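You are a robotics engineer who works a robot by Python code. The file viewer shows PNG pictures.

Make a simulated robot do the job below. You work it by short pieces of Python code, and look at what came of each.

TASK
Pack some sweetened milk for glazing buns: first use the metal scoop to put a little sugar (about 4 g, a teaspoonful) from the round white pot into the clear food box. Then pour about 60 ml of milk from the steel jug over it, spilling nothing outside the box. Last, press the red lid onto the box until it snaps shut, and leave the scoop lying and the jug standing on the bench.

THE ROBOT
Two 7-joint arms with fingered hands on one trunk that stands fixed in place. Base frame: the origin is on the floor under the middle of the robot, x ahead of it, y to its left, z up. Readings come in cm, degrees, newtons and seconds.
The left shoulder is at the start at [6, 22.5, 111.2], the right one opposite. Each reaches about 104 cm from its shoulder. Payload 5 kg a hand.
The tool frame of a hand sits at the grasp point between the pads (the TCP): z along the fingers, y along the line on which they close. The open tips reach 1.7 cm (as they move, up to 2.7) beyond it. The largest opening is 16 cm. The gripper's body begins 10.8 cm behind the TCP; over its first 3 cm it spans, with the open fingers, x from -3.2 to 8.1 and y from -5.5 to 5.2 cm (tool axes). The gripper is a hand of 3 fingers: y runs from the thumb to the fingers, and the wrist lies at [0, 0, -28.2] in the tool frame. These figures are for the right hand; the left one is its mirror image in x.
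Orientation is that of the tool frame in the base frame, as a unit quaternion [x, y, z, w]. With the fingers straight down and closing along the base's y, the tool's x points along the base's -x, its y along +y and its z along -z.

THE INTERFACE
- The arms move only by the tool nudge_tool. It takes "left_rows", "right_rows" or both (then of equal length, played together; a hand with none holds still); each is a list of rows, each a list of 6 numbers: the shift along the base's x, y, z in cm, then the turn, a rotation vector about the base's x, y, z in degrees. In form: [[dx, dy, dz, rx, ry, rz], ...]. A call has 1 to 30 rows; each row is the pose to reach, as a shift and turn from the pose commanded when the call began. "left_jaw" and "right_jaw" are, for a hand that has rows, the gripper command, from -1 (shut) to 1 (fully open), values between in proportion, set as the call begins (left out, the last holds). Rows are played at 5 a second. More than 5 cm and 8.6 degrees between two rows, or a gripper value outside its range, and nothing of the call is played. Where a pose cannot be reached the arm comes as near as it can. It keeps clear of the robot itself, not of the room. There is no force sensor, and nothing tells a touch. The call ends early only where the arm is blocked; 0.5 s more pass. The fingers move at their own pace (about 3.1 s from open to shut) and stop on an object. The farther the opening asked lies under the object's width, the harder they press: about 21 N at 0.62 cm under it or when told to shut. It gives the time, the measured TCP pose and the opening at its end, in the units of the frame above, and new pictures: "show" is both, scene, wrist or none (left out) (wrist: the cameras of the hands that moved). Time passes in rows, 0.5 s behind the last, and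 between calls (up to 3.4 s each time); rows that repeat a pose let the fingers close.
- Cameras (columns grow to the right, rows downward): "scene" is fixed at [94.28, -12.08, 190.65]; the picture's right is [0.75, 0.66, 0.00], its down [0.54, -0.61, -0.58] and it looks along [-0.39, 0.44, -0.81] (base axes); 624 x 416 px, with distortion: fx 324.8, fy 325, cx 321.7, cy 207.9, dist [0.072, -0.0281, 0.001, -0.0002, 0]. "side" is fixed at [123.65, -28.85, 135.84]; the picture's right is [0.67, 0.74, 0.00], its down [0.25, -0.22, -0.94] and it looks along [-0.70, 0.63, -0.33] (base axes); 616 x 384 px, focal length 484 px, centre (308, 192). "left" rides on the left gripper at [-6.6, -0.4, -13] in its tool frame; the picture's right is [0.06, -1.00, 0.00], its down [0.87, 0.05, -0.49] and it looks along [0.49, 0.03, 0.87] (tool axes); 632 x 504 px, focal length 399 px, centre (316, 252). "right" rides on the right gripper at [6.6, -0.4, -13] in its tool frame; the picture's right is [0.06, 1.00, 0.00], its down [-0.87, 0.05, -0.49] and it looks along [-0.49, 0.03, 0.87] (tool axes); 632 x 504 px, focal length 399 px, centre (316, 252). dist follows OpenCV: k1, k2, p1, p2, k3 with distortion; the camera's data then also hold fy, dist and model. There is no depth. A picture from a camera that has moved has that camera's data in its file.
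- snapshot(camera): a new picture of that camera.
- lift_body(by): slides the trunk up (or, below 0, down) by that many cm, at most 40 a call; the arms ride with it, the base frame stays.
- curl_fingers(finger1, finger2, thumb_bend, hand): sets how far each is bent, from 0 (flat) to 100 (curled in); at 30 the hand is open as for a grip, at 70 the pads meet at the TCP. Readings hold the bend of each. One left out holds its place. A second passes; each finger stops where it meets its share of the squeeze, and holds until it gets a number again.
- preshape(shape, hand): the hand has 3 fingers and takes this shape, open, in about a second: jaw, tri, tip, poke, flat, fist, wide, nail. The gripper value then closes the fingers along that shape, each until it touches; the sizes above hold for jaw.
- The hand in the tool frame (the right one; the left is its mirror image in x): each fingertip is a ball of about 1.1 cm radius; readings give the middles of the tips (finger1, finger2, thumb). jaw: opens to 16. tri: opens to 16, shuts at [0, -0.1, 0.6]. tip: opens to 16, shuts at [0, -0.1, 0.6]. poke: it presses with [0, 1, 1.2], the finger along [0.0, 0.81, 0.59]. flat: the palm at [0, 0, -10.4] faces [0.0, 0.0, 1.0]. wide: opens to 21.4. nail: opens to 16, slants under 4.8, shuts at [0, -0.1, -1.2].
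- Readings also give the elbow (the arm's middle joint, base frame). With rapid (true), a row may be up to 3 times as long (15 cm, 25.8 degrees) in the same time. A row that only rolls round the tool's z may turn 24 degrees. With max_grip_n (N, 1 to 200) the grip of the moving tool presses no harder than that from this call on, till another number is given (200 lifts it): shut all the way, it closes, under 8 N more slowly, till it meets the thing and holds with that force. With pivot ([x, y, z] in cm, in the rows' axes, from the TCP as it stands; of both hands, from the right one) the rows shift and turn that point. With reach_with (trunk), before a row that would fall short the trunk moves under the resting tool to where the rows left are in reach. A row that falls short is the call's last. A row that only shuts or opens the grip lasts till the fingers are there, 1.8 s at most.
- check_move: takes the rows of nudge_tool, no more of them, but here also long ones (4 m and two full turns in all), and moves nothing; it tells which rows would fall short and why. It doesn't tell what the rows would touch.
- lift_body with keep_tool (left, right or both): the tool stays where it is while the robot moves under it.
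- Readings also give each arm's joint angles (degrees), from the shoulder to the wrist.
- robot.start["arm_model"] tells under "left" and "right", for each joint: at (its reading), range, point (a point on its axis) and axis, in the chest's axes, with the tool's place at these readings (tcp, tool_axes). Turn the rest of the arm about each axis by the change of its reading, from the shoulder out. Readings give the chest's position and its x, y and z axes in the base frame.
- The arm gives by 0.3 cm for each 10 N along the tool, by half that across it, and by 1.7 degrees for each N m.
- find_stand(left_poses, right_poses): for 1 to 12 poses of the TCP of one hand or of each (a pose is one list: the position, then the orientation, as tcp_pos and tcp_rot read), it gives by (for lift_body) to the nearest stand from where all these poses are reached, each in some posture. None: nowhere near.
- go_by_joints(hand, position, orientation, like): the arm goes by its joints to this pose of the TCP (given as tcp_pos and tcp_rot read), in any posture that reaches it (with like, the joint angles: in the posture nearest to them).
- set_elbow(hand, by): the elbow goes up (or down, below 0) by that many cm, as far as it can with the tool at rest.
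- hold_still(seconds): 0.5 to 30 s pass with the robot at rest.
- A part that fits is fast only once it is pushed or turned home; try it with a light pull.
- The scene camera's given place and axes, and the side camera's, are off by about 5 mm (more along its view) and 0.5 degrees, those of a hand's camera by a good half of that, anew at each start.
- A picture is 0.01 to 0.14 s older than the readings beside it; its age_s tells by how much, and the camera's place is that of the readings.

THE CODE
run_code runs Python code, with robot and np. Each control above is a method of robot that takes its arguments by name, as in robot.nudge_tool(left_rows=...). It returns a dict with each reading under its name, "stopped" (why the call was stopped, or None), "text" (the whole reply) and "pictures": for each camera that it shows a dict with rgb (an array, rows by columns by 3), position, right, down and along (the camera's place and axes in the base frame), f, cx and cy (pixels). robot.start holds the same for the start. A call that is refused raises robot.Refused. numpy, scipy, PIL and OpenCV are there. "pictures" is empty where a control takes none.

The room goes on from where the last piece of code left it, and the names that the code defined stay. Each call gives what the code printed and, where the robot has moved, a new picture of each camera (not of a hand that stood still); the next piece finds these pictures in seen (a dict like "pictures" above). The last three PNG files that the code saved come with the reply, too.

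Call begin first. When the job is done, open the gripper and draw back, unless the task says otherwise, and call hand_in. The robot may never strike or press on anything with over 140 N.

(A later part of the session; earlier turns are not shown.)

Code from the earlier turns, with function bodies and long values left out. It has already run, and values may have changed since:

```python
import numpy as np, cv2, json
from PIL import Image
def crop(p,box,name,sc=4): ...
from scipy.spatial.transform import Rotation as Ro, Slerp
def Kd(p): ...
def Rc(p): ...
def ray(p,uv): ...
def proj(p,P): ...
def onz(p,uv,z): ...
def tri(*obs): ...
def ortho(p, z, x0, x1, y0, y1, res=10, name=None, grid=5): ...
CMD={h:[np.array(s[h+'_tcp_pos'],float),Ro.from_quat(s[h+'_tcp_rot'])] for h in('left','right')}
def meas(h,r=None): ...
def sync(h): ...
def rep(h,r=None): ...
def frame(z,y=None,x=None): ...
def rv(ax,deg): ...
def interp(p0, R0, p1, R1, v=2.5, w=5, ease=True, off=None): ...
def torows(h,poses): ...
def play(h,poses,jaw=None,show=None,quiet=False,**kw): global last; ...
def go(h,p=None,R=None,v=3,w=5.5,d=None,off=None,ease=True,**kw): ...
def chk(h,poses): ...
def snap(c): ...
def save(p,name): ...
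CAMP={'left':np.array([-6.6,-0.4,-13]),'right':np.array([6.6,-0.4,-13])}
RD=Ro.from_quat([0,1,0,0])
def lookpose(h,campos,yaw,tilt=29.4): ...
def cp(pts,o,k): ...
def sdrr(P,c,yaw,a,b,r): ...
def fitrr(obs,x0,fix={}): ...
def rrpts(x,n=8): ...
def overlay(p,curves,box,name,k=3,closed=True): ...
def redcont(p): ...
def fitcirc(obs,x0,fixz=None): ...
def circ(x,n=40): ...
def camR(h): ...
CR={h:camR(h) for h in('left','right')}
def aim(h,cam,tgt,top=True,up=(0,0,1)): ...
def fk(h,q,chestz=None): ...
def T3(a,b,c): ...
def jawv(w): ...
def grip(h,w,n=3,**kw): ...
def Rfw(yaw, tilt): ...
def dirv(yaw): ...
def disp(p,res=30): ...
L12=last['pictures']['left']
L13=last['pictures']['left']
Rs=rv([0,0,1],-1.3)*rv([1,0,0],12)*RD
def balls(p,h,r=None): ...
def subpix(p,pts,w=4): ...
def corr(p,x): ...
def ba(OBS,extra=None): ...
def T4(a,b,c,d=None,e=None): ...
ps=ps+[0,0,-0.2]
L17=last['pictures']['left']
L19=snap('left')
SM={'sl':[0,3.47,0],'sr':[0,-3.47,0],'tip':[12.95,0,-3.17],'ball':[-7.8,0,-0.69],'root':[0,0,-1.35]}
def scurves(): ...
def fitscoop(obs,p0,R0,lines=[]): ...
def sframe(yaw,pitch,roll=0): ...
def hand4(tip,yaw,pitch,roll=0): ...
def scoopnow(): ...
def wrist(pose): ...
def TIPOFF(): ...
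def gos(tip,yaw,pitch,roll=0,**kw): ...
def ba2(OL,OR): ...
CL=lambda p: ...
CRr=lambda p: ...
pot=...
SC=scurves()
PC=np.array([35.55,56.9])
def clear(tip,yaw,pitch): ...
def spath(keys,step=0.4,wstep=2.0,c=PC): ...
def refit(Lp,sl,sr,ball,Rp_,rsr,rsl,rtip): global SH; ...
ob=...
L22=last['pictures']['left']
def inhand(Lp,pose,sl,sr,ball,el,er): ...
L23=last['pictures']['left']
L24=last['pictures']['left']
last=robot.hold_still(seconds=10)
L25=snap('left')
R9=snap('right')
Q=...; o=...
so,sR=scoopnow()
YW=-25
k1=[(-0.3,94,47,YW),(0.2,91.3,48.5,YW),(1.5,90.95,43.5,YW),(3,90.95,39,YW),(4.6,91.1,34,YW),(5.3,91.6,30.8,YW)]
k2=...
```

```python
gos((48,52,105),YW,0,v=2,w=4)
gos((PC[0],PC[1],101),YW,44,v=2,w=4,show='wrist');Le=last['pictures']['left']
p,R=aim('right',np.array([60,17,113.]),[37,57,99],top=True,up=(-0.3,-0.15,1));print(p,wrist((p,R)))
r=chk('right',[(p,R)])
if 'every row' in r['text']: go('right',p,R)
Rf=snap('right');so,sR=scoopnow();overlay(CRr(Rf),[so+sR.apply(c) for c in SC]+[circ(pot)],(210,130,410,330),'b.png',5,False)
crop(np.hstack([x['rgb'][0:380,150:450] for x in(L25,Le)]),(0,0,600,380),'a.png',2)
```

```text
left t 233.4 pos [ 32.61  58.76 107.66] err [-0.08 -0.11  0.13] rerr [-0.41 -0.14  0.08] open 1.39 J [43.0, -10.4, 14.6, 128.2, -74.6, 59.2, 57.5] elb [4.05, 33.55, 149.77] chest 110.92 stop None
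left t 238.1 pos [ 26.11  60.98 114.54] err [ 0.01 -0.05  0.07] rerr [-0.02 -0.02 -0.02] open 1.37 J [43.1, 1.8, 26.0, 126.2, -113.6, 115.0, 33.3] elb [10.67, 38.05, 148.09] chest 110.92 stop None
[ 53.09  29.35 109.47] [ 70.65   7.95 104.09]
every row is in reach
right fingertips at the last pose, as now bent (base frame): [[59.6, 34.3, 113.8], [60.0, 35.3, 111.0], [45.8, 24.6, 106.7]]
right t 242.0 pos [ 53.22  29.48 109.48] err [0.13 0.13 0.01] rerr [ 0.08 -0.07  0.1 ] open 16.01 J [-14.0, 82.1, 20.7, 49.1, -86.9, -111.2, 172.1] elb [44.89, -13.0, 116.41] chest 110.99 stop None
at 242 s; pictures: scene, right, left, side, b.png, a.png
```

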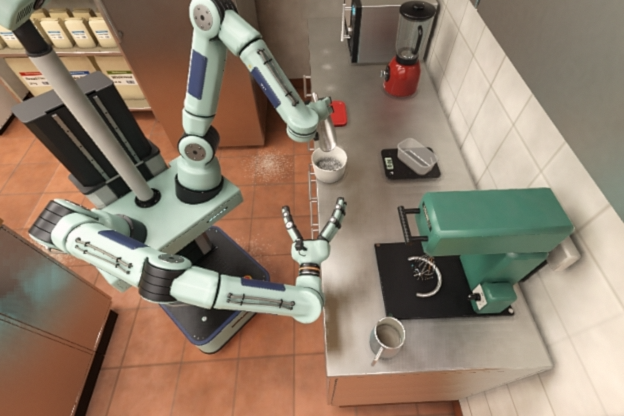

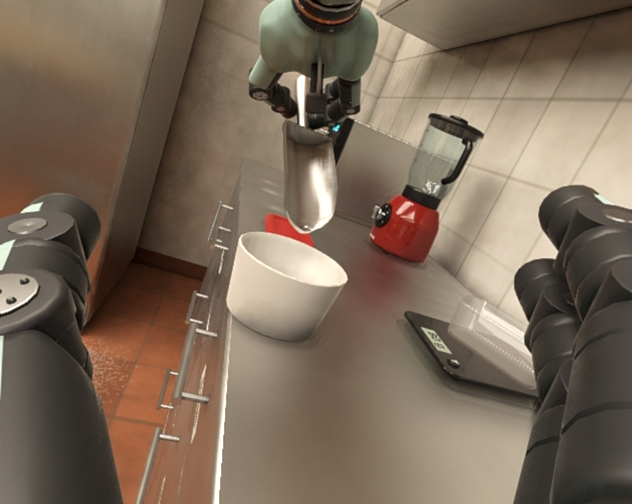

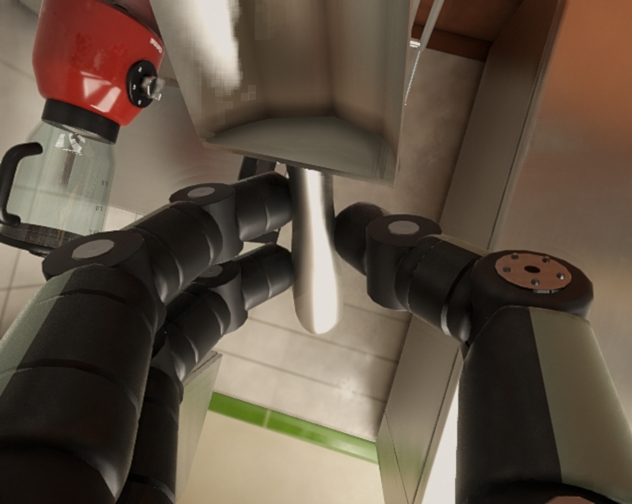

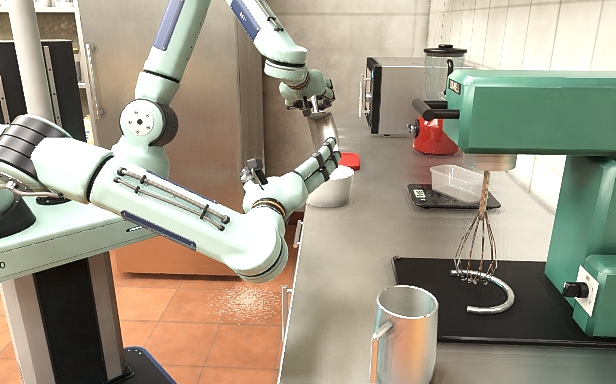

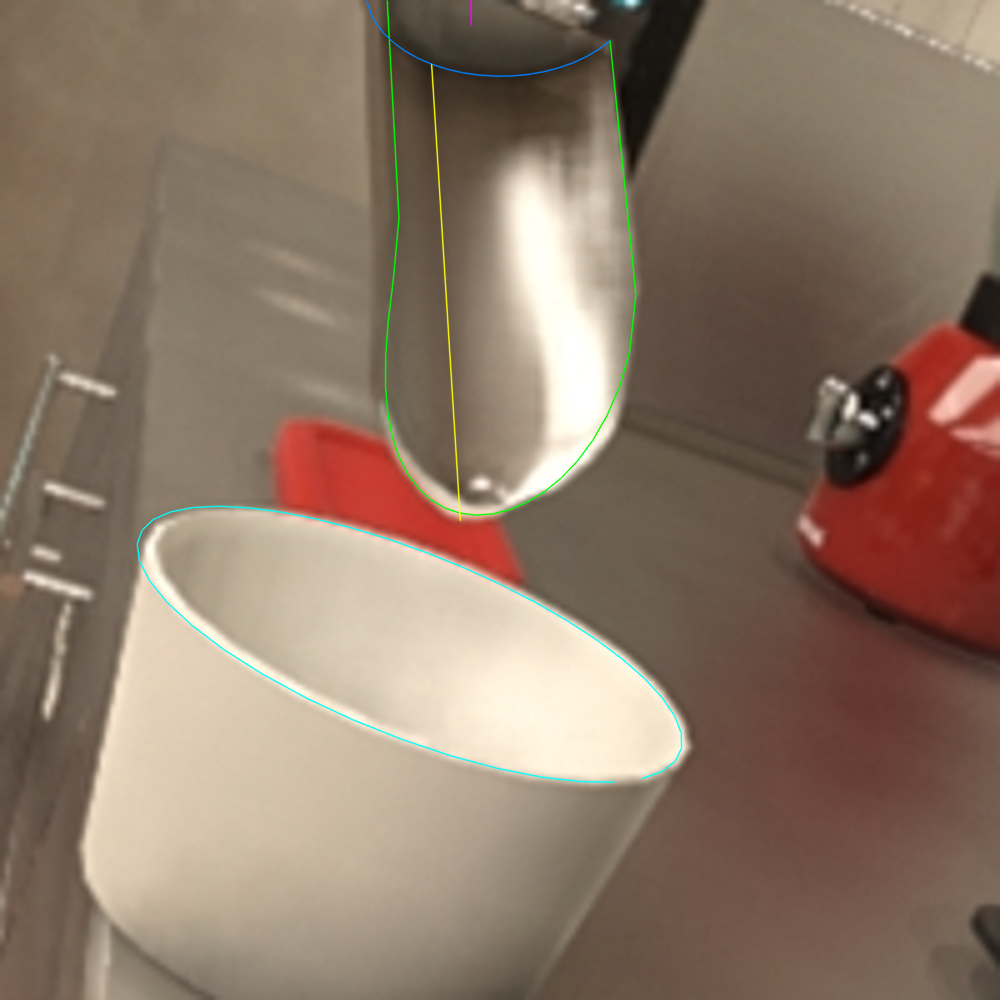

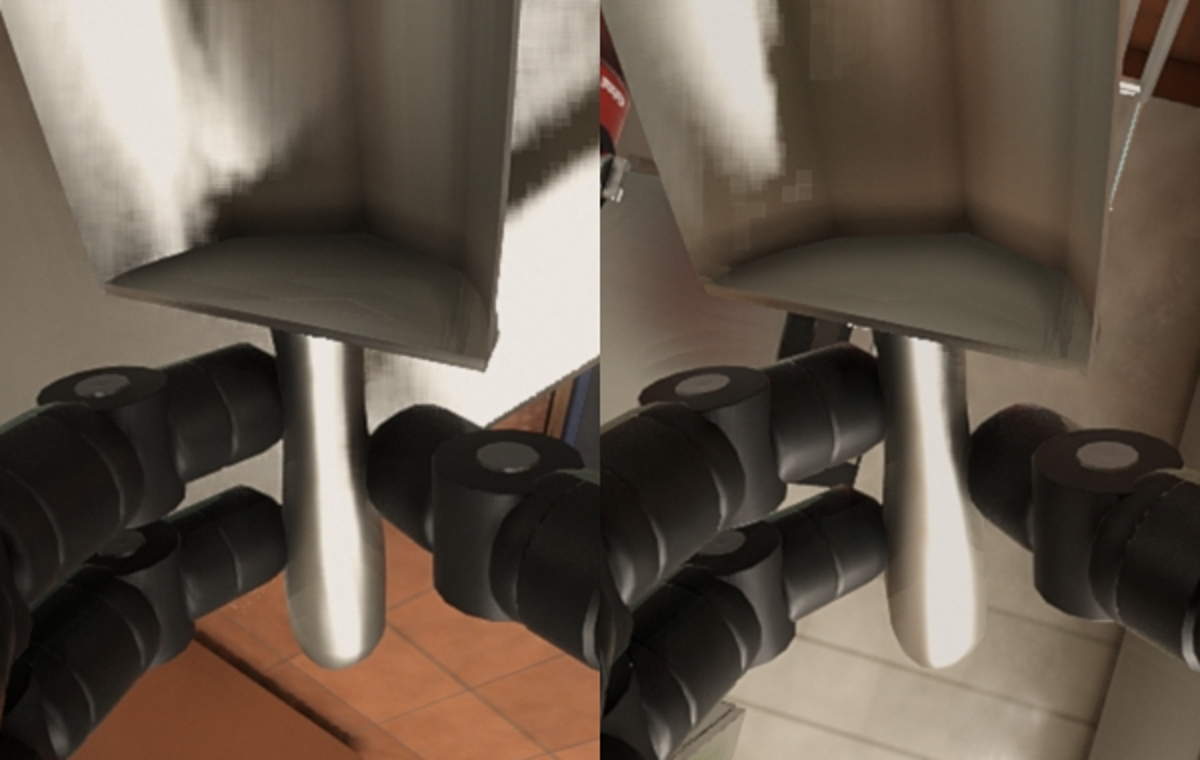

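```python
gos(np.array([PC[0],PC[1],94])-0.3*dirv(YW),YW,47,v=1.2,w=3)
play('left',spath(k1,step=0.45,wstep=2.5),show='wrist');Lf=last['pictures']['left'];Rg1=snap('right');S1=snap('scene')
play('left',spath(k2[:5],step=0.5,wstep=2.5));Rg2=snap('right');S2=snap('scene')
play('left',spath(k2[4:],step=0.5,wstep=2.5),show='wrist');Lg=last['pictures']['left'];Rg3=snap('right');S3=snap('scene')
crop(np.hstack([x['rgb'][0:380,150:450] for x in(Le,Lf,Lg)]),(0,0,900,380),'a.png',2)
crop(np.hstack([x['rgb'][160:350,210:370] for x in(Rg1,Rg2,Rg3)]),(0,0,480,190),'b.png',4)
crop(np.hstack([x['rgb'][125:195,300:360] for x in(S1,S2,S3)]),(0,0,180,70),'c.png',8)
```

```text
left t 244.5 pos [ 26.33  60.72 108.21] err [-0.15 -0.14  0.22] rerr [-0.03 -0.38  0.27] open 1.37 J [46.6, 12.0, 28.8, 129.4, -119.5, 118.6, 42.7] elb [15.65, 42.49, 144.9] chest 111.01 stop None
left t 248.8 pos [ 28.32  59.98 102.66] err [-0.04  0.    0.3 ] rerr [-0.05 -0.26  0.35] open 1.37 J [54.3, 10.2, 34.3, 131.4, -108.3, 97.2, 60.2] elb [13.91, 42.44, 145.11] chest 111.01 stop None
left t 252.0 pos [ 26.47  60.82 101.71] err [-0.06 -0.01  0.17] rerr [-0.12 -0.02  0.11] open 1.37 J [63.1, -6.1, 28.2, 136.9, -90.1, 57.4, 69.2] elb [7.14, 34.97, 149.37] chest 111.01 stop None
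left t 254.9 pos [ 25.46  61.43 101.17] err [0.13 0.04 0.3 ] rerr [-0.13 -0.03  0.23] open 1.37 J [65.1, -14.7, 12.7, 139.6, -67.1, 24.5, 61.6] elb [3.94, 30.35, 150.42] chest 111.02 stop None
at 255 s; pictures: scene, left, side, a.png, b.png, c.png
```

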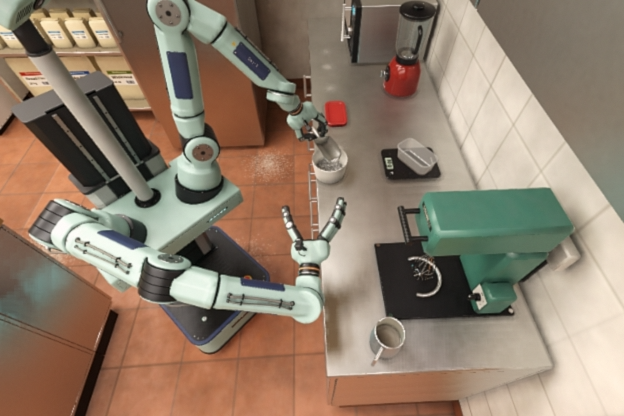

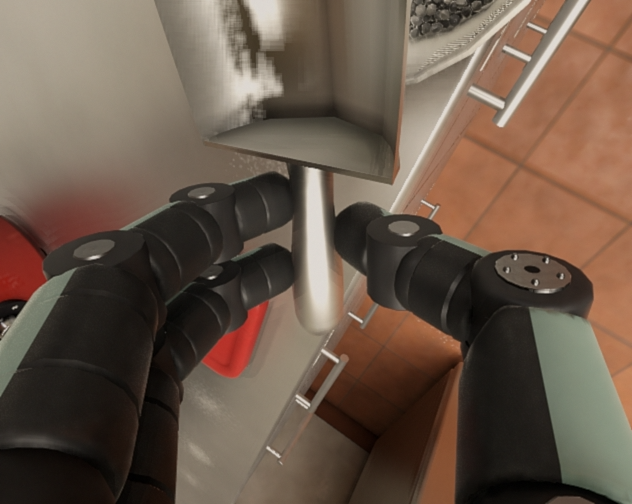

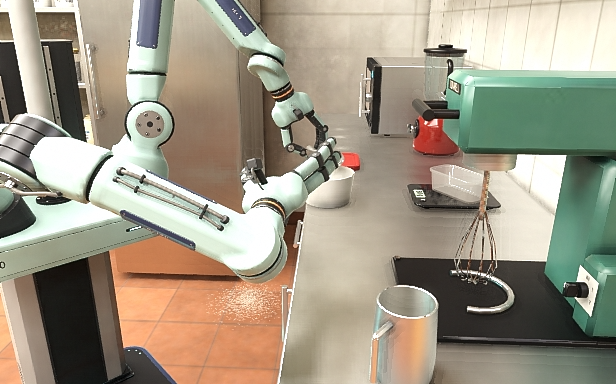

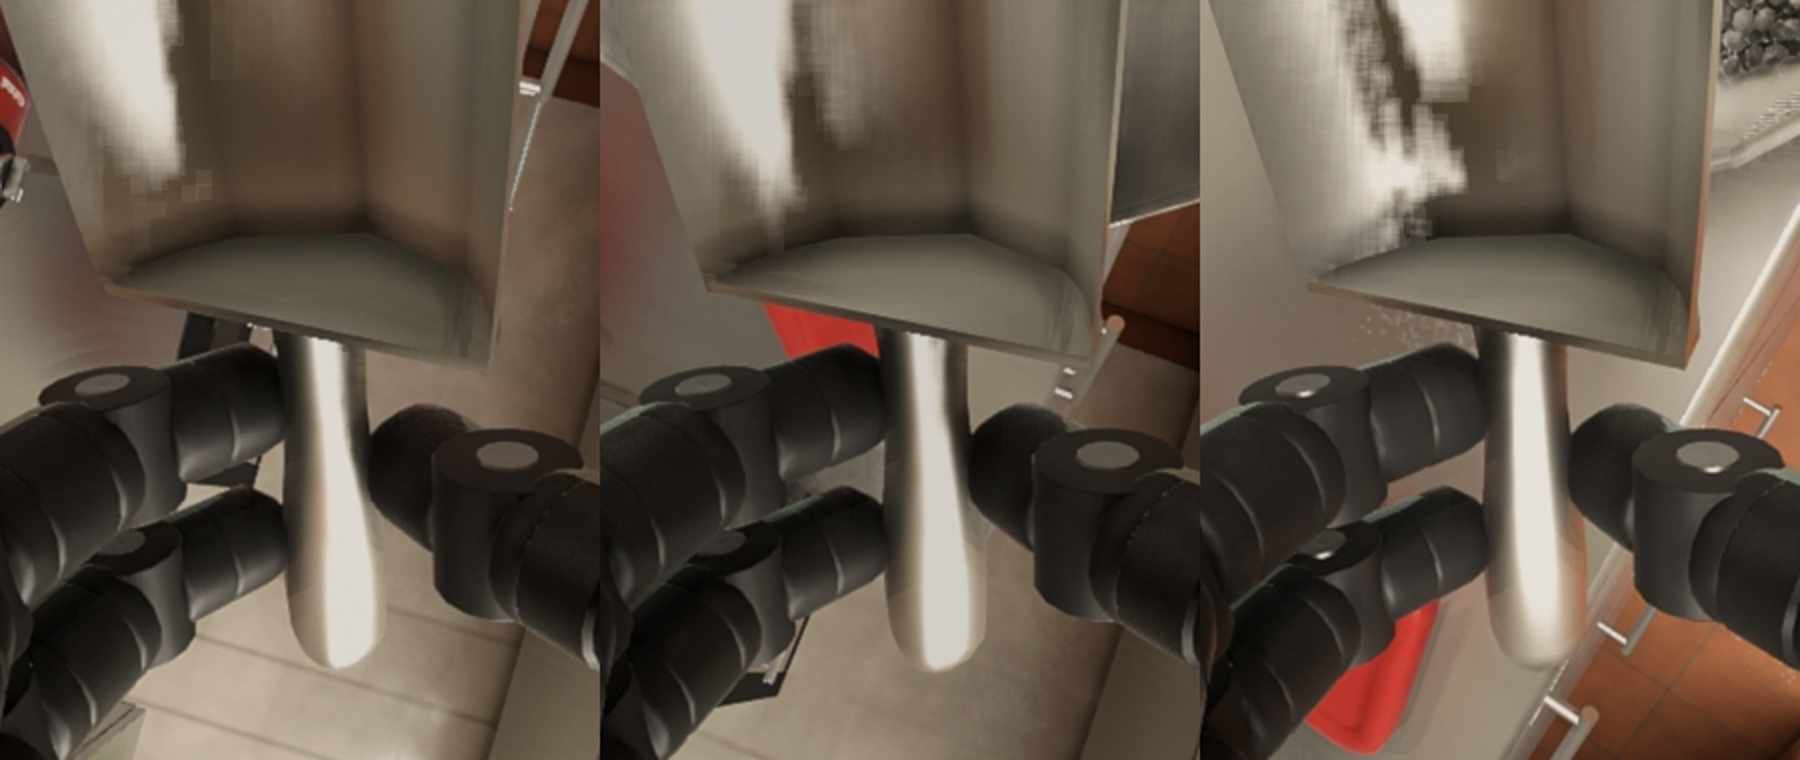

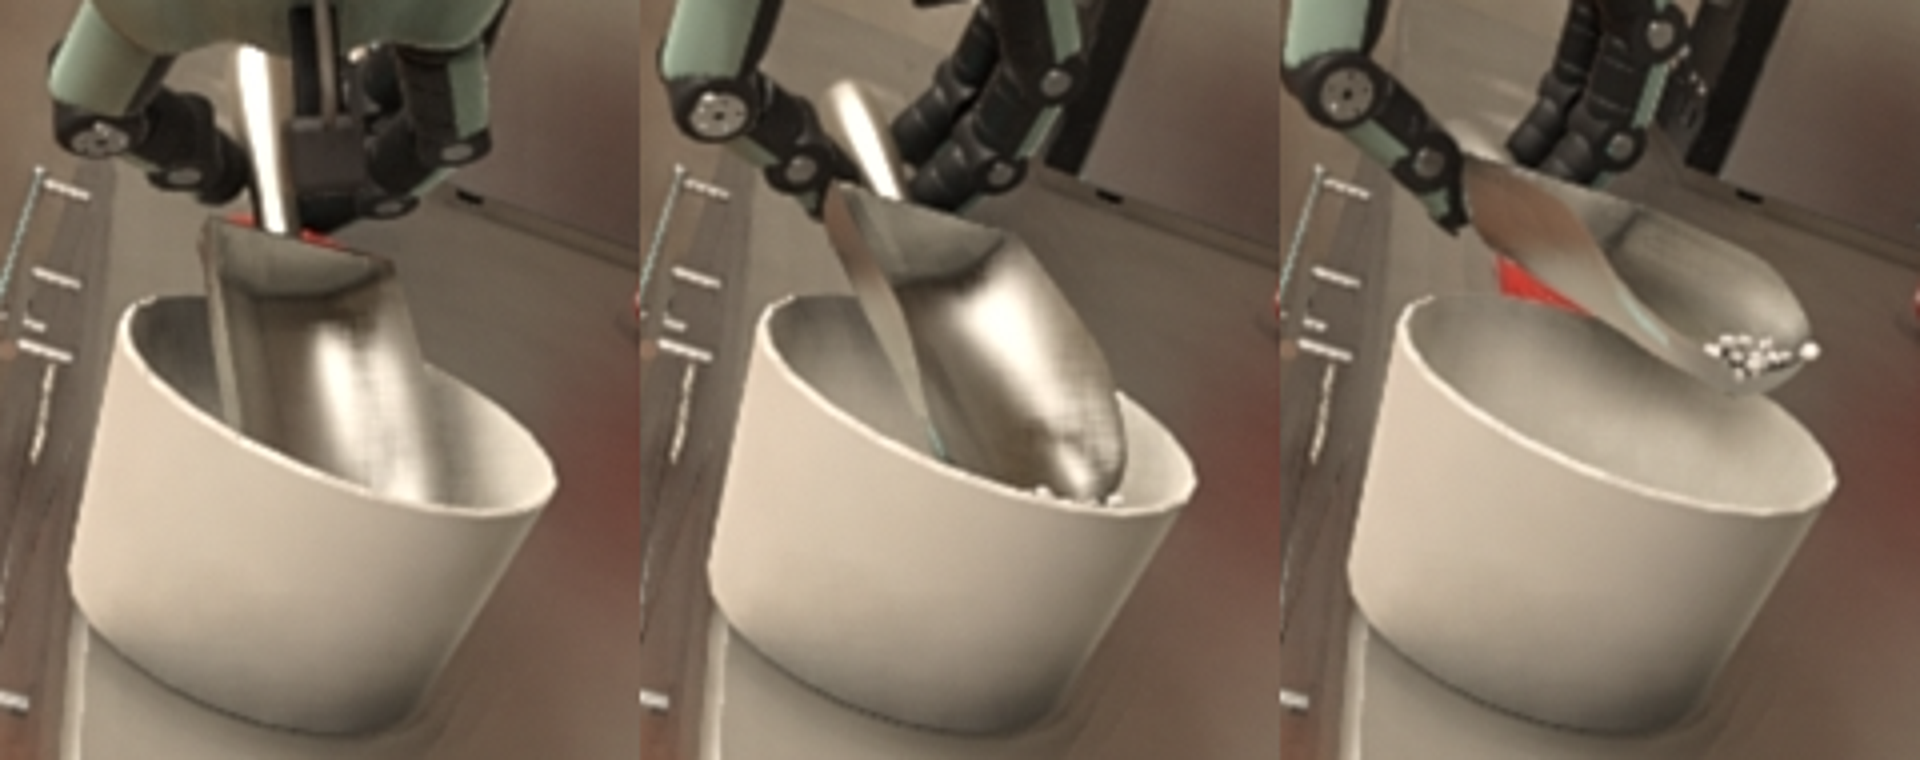

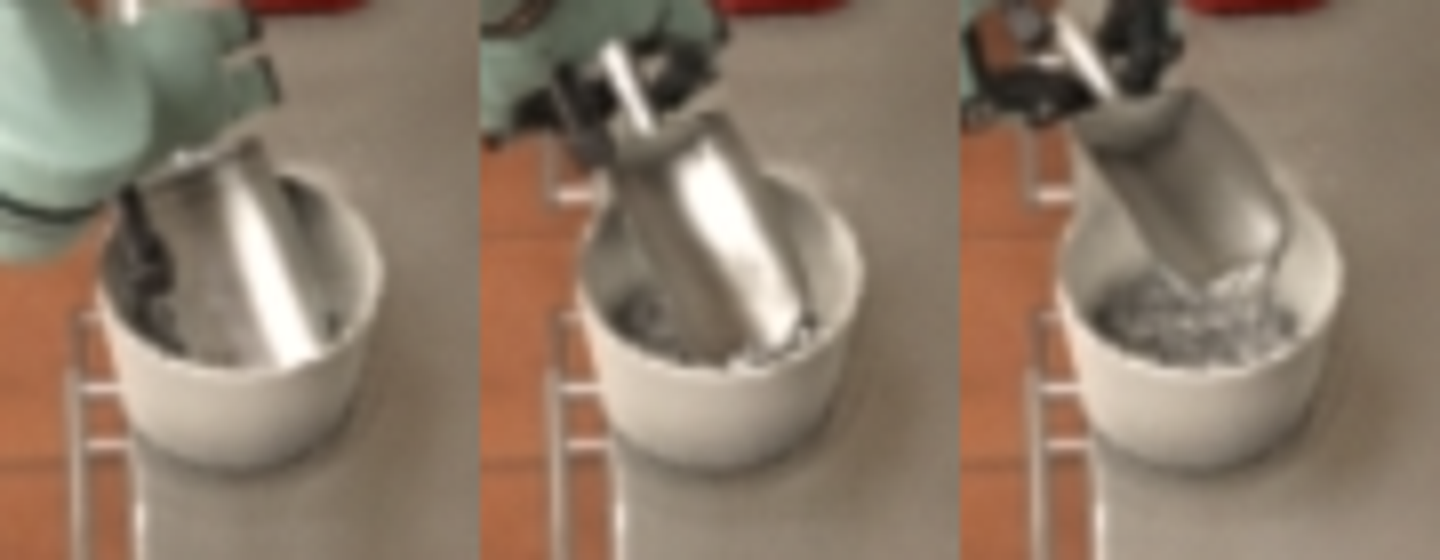

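```python
tp=np.array([PC[0],PC[1],0])+4.0*dirv(YW)
pth=[hand4(tp+[0,0,104],YW,-12),hand4(tp+[0,0,108],YW,-24)]
r=chk('left',pth)
if 'every row' in r['text']:
    gos(tp+[0,0,104],YW,-12,v=1,w=2);gos(tp+[0,0,108],YW,-24,v=1,w=2)
    last=robot.hold_still(seconds=1)
    crop(snap('left'),(150,0,450,250),'a.png',3);crop(snap('right'),(230,130,400,300),'b.png',5)
```

```text
every row is in reach
left fingertips at the last pose, as now bent (base frame): [[26.1, 62.8, 104.1], [23.4, 64.0, 103.6], [23.9, 60.3, 102.4]]
left t 260.6 pos [ 23.72  62.11 103.21] err [-0.   -0.03  0.23] rerr [-0.05  0.16  0.14] open 1.37 J [57.7, -18.4, 1.6, 138.2, -53.7, 24.6, 44.5] elb [1.17, 28.9, 150.71] chest 111.02 stop None
left t 263.3 pos [ 24.19  61.8  103.62] err [-0.06 -0.1   0.13] rerr [0.18 0.11 0.07] open 1.37 J [39.5, -21.6, -20.3, 137.8, -34.7, 20.6, 26.6] elb [-3.83, 29.82, 149.57] chest 111.02 stop None
at 265 s; pictures: scene, left, side, a.png, b.png
```

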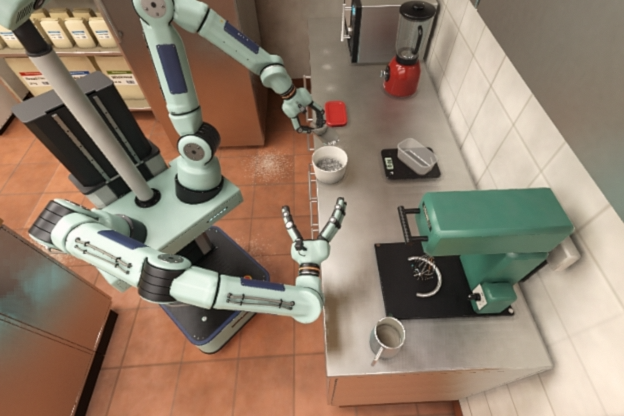

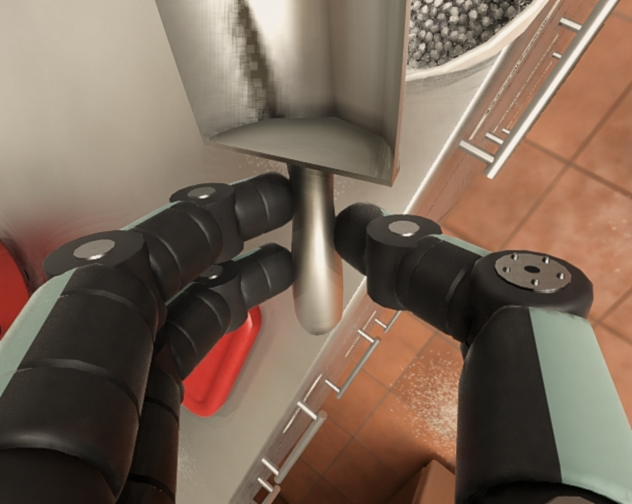

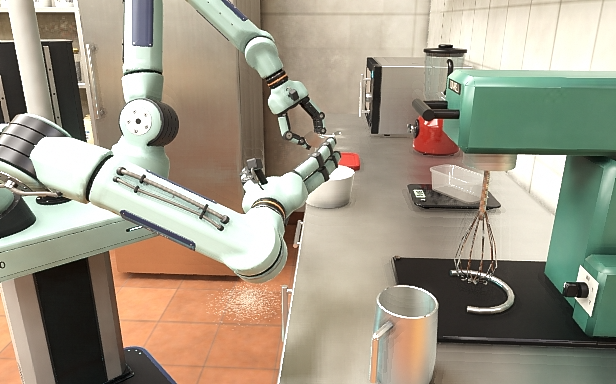

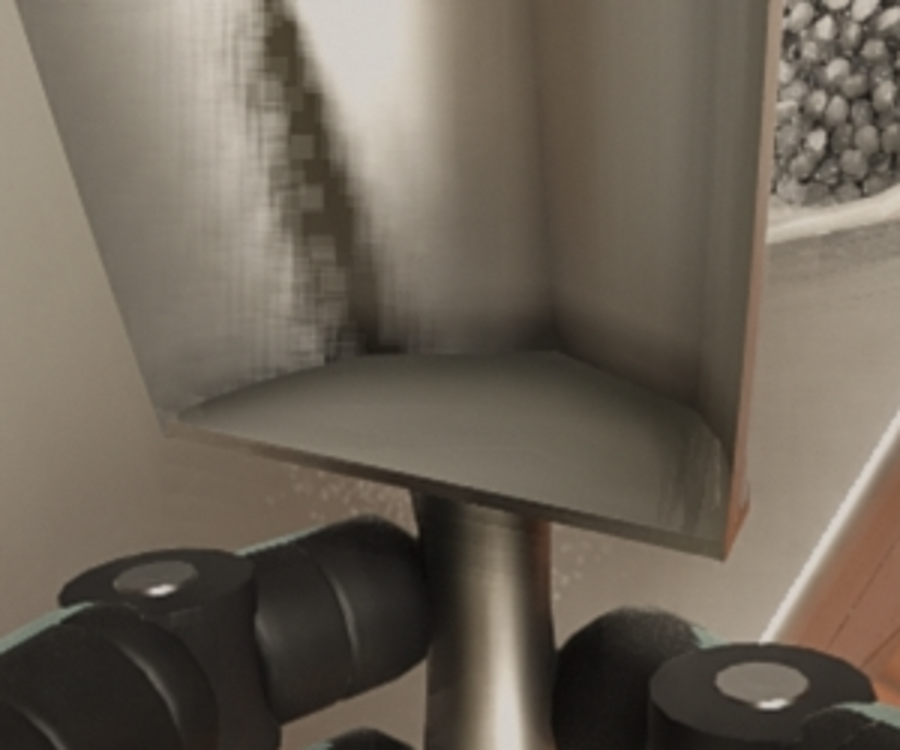

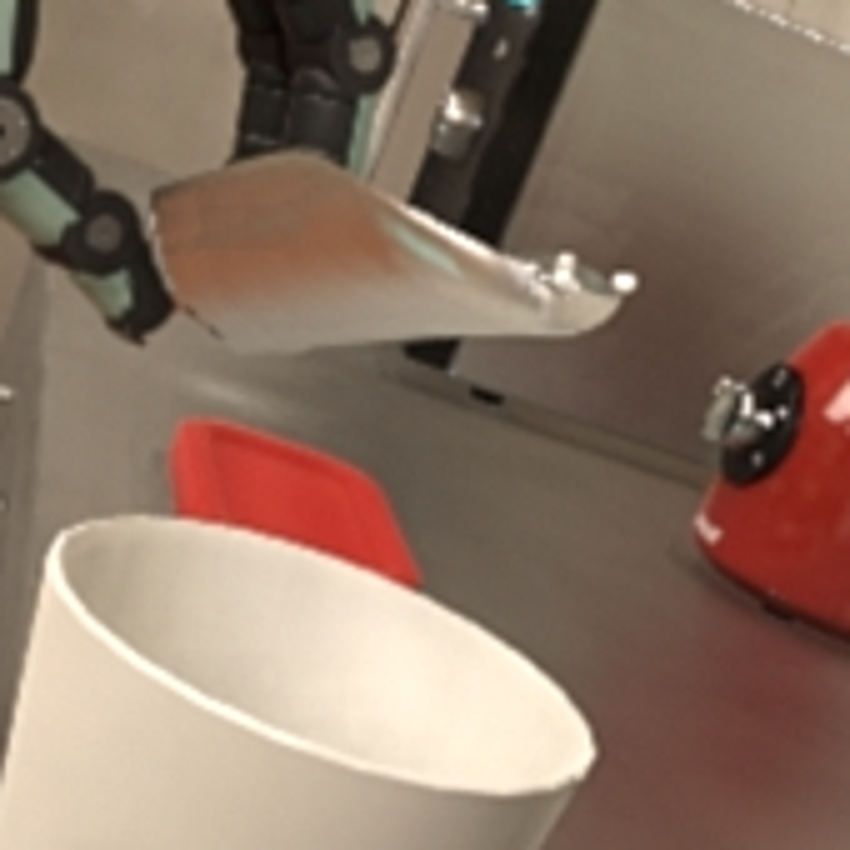

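```python
BC=np.array([59.45,82.9,0])
box1=fitrr([(CL(L12),[(300,121),(345,120),(385,133),(401,175),(408,290),(415,385),(400,422),(350,436),(280,438),(238,420),(229,380),(231,280),(233,175),(248,135)]),
 (CL(L13),[(238,103),(275,109),(318,129),(332,160),(305,245),(272,340),(240,366),(190,354),(152,340),(165,215),(200,122)])],[59,83,97,-10,8,4.46,2.4])
BC=np.array([box1[0],box1[1],0]);TB=BC+1.5*dirv(-10.5)
r=chk('left',[hand4(TB+[0,0,105],-35,-15),hand4(TB+[0,0,99.5],-35,0),hand4(TB+[0,0,97],-35,25),hand4(TB+[0,0,96],-35,45),hand4(TB+[0,0,96],-35,65)])
gos(TB+[0,0,106],-35,-15,v=1.5,w=2)
gos(TB+[0,0,100],-35,0,v=1,w=2)
for cam in ([46,48,116],[44,46,116],[42,42,116]):
    p,R=aim('right',np.array(cam,float),[56,79,95],top=True);print(p,wrist((p,R)))
    r=chk('right',[(p,R)])
    if 'every row' in r['text']:break
print(wrist(CMD['left']),last['left_elbow'])
```

```text
{'cx': 59.6, 'cy': 82.88, 'z': 97.34, 'yaw': -10.76, 'a': 8.27, 'b': 4.59, 'r': 2.6} rms 0.078
every row is in reach
left fingertips at the last pose, as now bent (base frame): [[58.3, 86.2, 111.1], [57.8, 86.6, 114.1], [55.1, 84.6, 112.0]]
left t 273.6 pos [ 47.17  92.07 104.26] err [ 0.05 -0.01  0.16] rerr [-0.13 -0.18  0.09] open 1.31 J [42.1, 32.5, -26.0, 57.9, -4.1, 54.0, -19.6] elb [22.94, 49.94, 134.99] chest 111.02 stop None
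left t 277.2 pos [ 47.11  92.08 102.53] err [-0.08  0.05  0.  ] rerr [-0.29 -0.15  0.33] open 1.31 J [30.8, 36.1, -37.3, 61.0, -16.5, 49.0, -8.5] elb [27.44, 47.57, 134.41] chest 111.02 stop None
[ 50.24  59.85 108.64] [ 41.6   33.06 110.32]
every row is in reach
right fingertips at the last pose, as now bent (base frame): [[59.1, 57.7, 110.1], [59.1, 57.6, 107.1], [41.7, 63.2, 108.6]]
[ 44.76  77.39 126.51] [27.44, 47.57, 134.41]
at 277 s; pictures: scene, left, side
```

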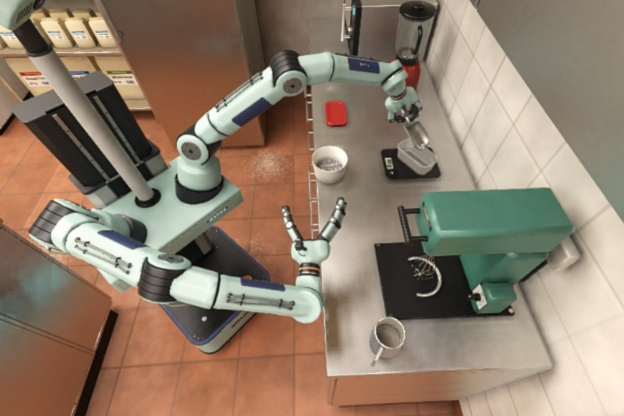

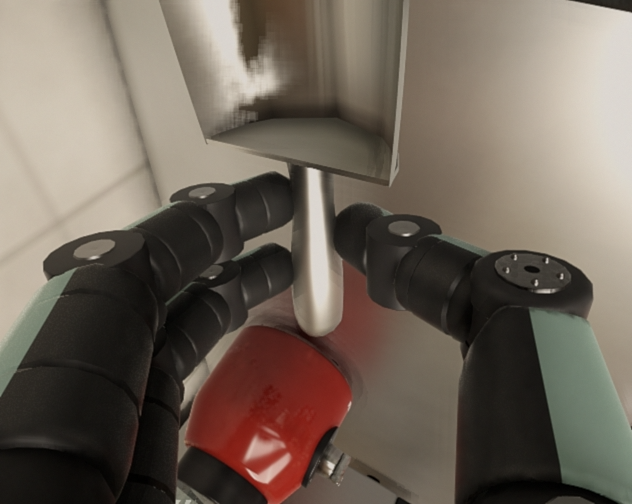

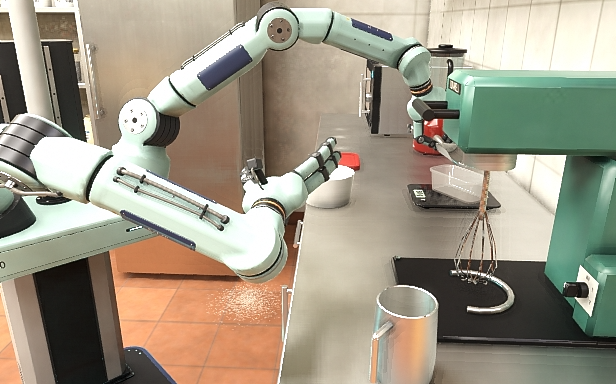

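```python
RW1=tuple(CMD['right'])
p,R=aim('right',np.array([46,43,112.]),[57,80,95],top=True);print(p,wrist((p,R)))
RW2=(p,R)
r=chk('right',[(p,R)])
go('right',p,R,v=3.5,w=6)
DISP=np.array([52.21,75.68,91.8])
ims=[];ds=[]
def look():
    q=CRr(snap('right'));ims.append(q['rgb'][160:320,230:410]);ds.append(disp(q,20));return q
q0=look()
for z,th in[(97.6,22),(96.6,38),(96.2,50)]:
    gos(TB+[0,0,z],-35,th,v=1.5,w=3.5);q=look()
crop(np.vstack([np.hstack(ims[:2]),np.hstack(ims[2:])]),(0,0,360,320),'a.png',4);Image.fromarray(np.hstack(ds)).save('b.png')
```

```text
[ 50.25  55.91 106.71] [ 42.26  29.01 103.94]
every row is in reach
right fingertips at the last pose, as now bent (base frame): [[59.1, 53.8, 108.2], [59.2, 54.1, 105.3], [41.7, 59.0, 106.8]]
right t 282.0 pos [ 50.31  55.85 106.71] err [ 0.06 -0.06  0.  ] rerr [ 0.04 -0.    0.1 ] open 16.01 J [-38.8, 78.2, 20.0, 78.6, -17.6, -53.9, 93.8] elb [36.42, 0.66, 124.06] chest 111.01 stop None
left t 284.4 pos [ 49.07  90.75 106.41] err [ 0.11 -0.04  0.18] rerr [0.01 0.07 0.21] open 1.34 J [16.2, 44.6, -53.6, 58.1, -34.0, 55.6, 0.3] elb [33.81, 42.46, 132.34] chest 111.01 stop None
left t 286.5 pos [ 51.29  89.05 109.01] err [-0.08 -0.05  0.09] rerr [-0.04 -0.1   0.05] open 1.34 J [10.5, 53.0, -62.2, 53.6, -43.4, 63.5, 1.2] elb [38.29, 38.91, 129.33] chest 111.01 stop None
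left t 288.1 pos [ 53.64  87.43 110.92] err [-0.04 -0.05  0.24] rerr [0.32 0.06 0.2 ] open 1.34 J [9.0, 60.4, -67.6, 48.1, -49.5, 71.0, -1.0] elb [40.39, 37.41, 125.06] chest 111.01 stop None
at 288 s; pictures: scene, right, left, side, a.png, b.png
```

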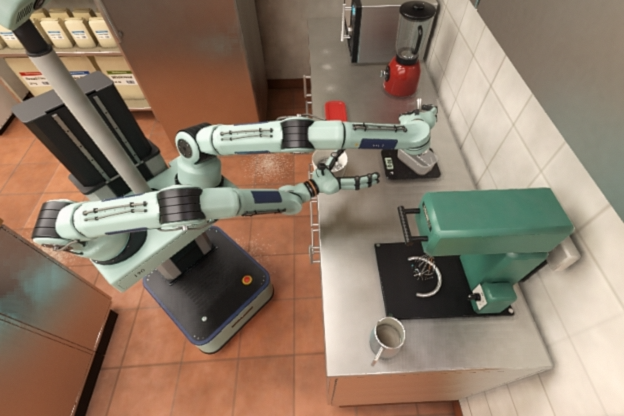

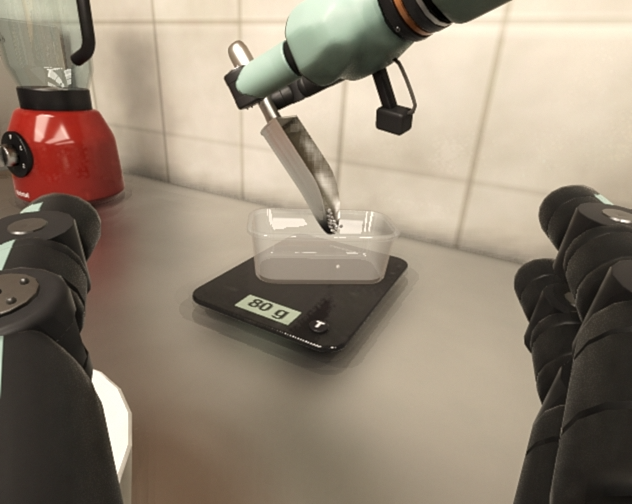

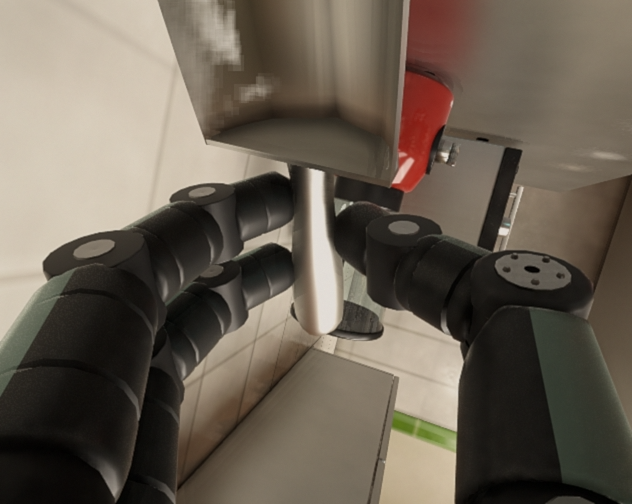

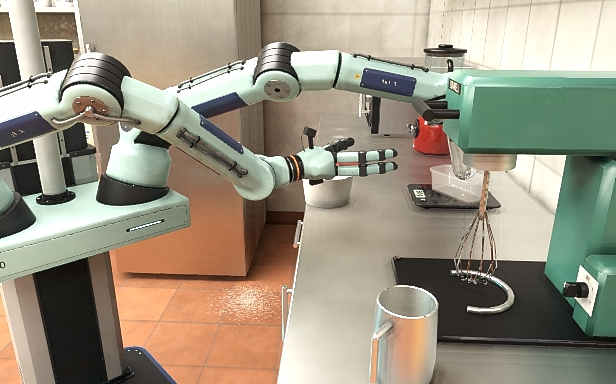

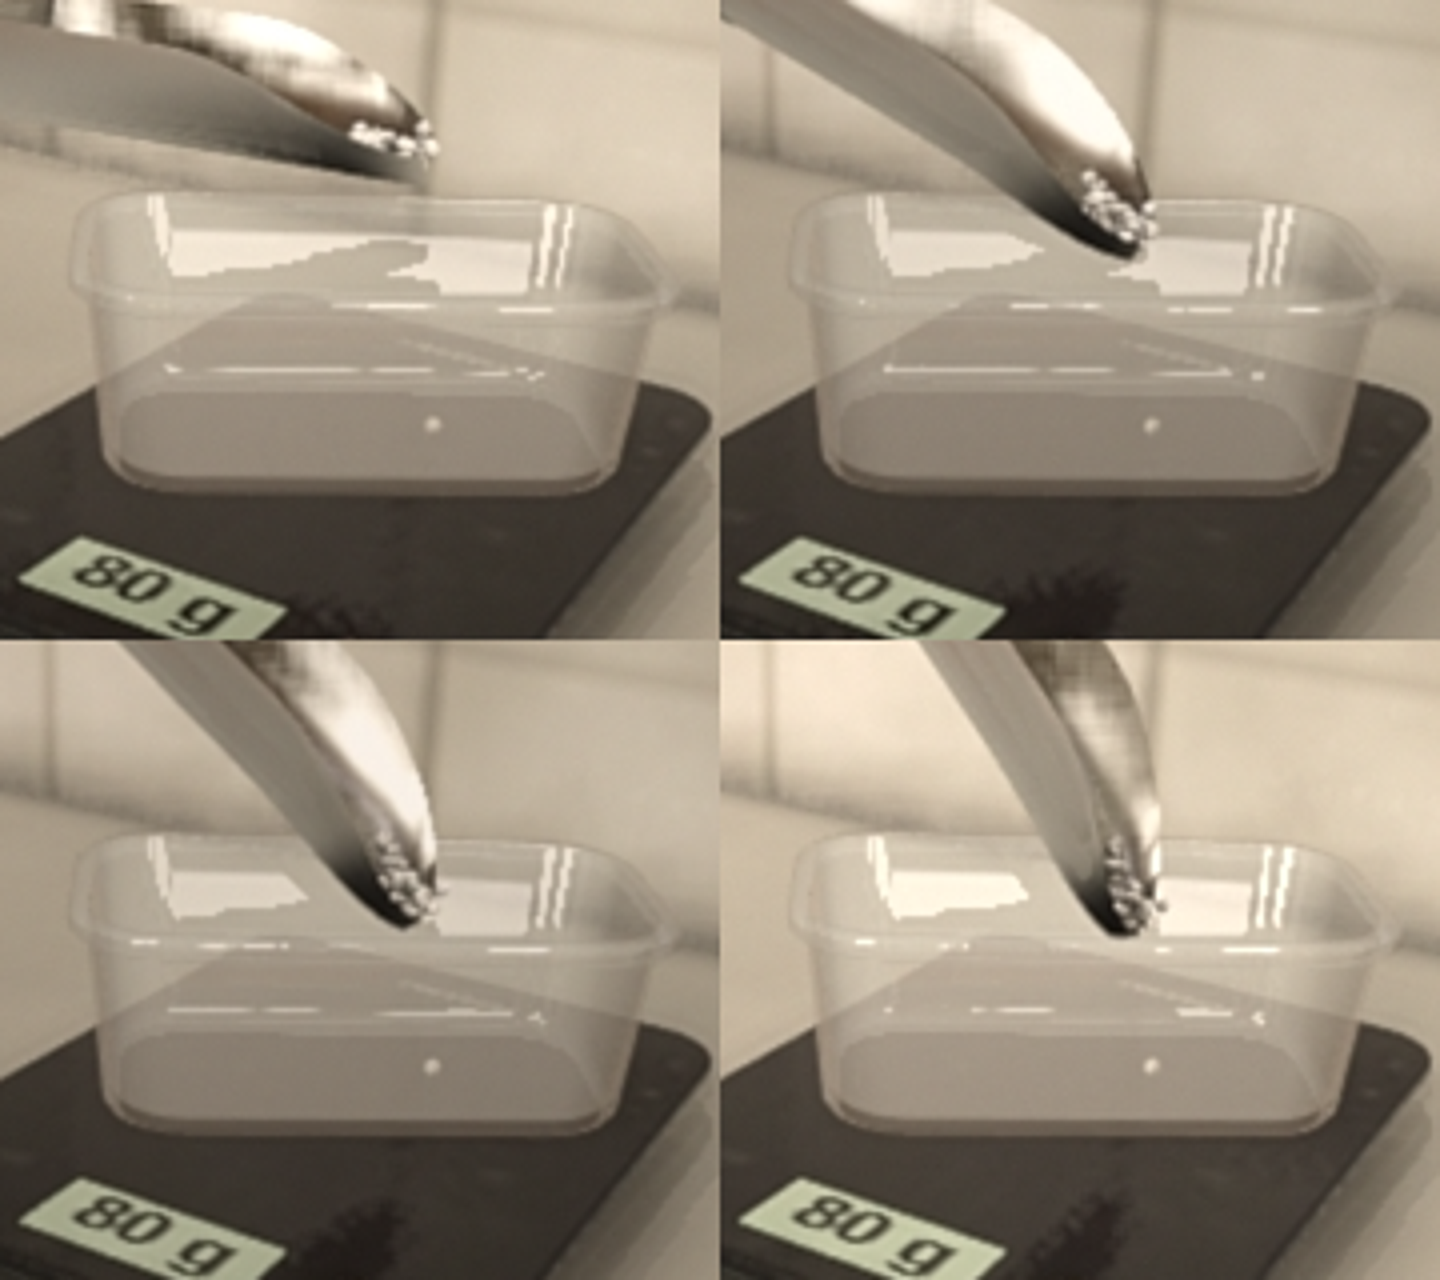

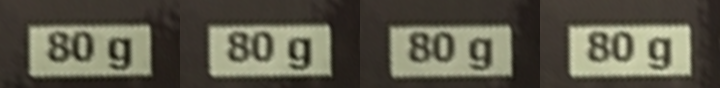

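```python
for yw in(-35,-50,-65):
  for th in(65,75,85):
    h=hand4(TB+[0,0,96],yw,th);print(yw,th,wrist(h),np.linalg.norm(wrist(h)-[6,22.5,111.0]).round(1),'cam',h[0]+h[1].apply([-8,0,-13]))
p,R=aim('right',np.array([44,30,109.]),[57,80,95],top=True);print(p,wrist((p,R)))
chk('right',[(p,R)])
chk('left',[hand4(TB+[0,0,96],-42,65),hand4(TB+[0,0,96],-48,75),hand4(TB+[0,0,96],-50,85)])
```

```text
-35 65 [ 69.34  60.18 116.6 ] 73.9 cam [ 64.47  73.17 106.48]
-35 75 [ 72.03  58.3  112.88] 75.1 cam [ 65.86  72.2  104.9 ]
-35 85 [ 74.14  56.82 108.64] 76.3 cam [ 67.    71.4  103.05]
-50 65 [ 63.26  58.8  116.6 ] 68.0 cam [ 61.91  72.62 106.48]
-50 75 [ 65.36  56.29 112.88] 68.3 cam [ 63.    71.32 104.9 ]
-50 85 [ 67.02  54.31 108.64] 68.9 cam [ 63.9   70.25 103.05]
-65 65 [ 57.02  59.05 116.6 ] 63.0 cam [ 59.3   72.74 106.48]
-65 75 [ 58.41  56.08 112.88] 62.3 cam [ 60.01  71.2  104.9 ]
-65 85 [ 59.5   53.73 108.64] 62.0 cam [ 60.6   69.94 103.05]
[ 47.97  43.67 105.8 ] [41.09 17.21 98.86]
every row is in reach
right fingertips at the last pose, as now bent (base frame): [[56.8, 41.6, 107.4], [57.0, 42.3, 104.5], [39.3, 46.5, 105.9]]
every row is in reach
left fingertips at the last pose, as now bent (base frame): [[62.8, 82.7, 111.7], [63.1, 82.3, 114.7], [59.6, 81.6, 113.1]]
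at 288 s; pictures: scene, side
```

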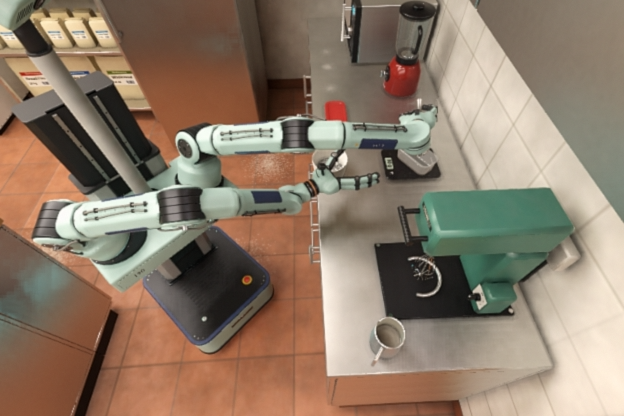

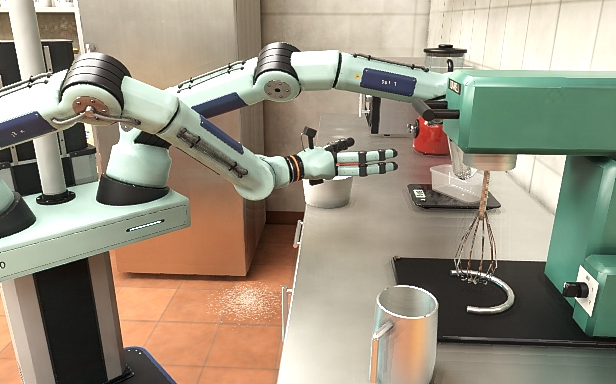

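```python
p,R=aim('right',np.array([48,21,109.]),[57,80,95],top=True);RW3=(p,R)
go('right',p,R,v=4,w=7)
ims=[];ds=[]
def look():
    q=CRr(snap('right'));c=proj(q,[59.5,82,96])[0].astype(int);ims.append(q['rgb'][c[1]-45:c[1]+55,c[0]-65:c[0]+65]);ds.append(disp(q,20));return q
for yw,th in[(-38,62),(-42,72),(-45,80)]:
    gos(TB+[0,0,96],yw,th,v=1.5,w=3.5);q=look()
crop(np.hstack(ims),(0,0,390,100),'a.png',5);Image.fromarray(np.hstack(ds)).save('b.png')
```

```text
right t 290.4 pos [ 50.53  35.07 106.33] err [-0.03 -0.03  0.04] rerr [ 0.09  0.31 -0.09] open 16.01 J [-14.3, 70.1, 21.1, 104.9, -37.6, -78.3, 104.8] elb [43.4, -15.64, 124.57] chest 111.01 stop None
left t 292.0 pos [ 56.48  85.92 112.12] err [0.01 0.03 0.12] rerr [-0.02 -0.12  0.36] open 1.34 J [7.1, 66.4, -72.0, 46.5, -55.1, 72.8, -1.7] elb [42.52, 35.48, 122.41] chest 111.01 stop None
left t 293.5 pos [ 58.83  84.36 112.84] err [-0.01  0.07  0.1 ] rerr [ 0.06  0.07 -0.01] open 1.34 J [3.9, 70.8, -76.2, 50.3, -60.2, 69.3, 2.0] elb [44.01, 32.98, 120.33] chest 111.01 stop None
left t 294.8 pos [ 60.64  82.72 113.04] err [ 0.05 -0.01  0.08] rerr [-0.03 -0.01  0.21] open 1.34 J [1.8, 75.1, -79.6, 53.2, -64.2, 67.5, 5.6] elb [44.83, 30.77, 118.46] chest 111.01 stop None
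at 295 s; pictures: scene, right, left, side, a.png, b.png
```

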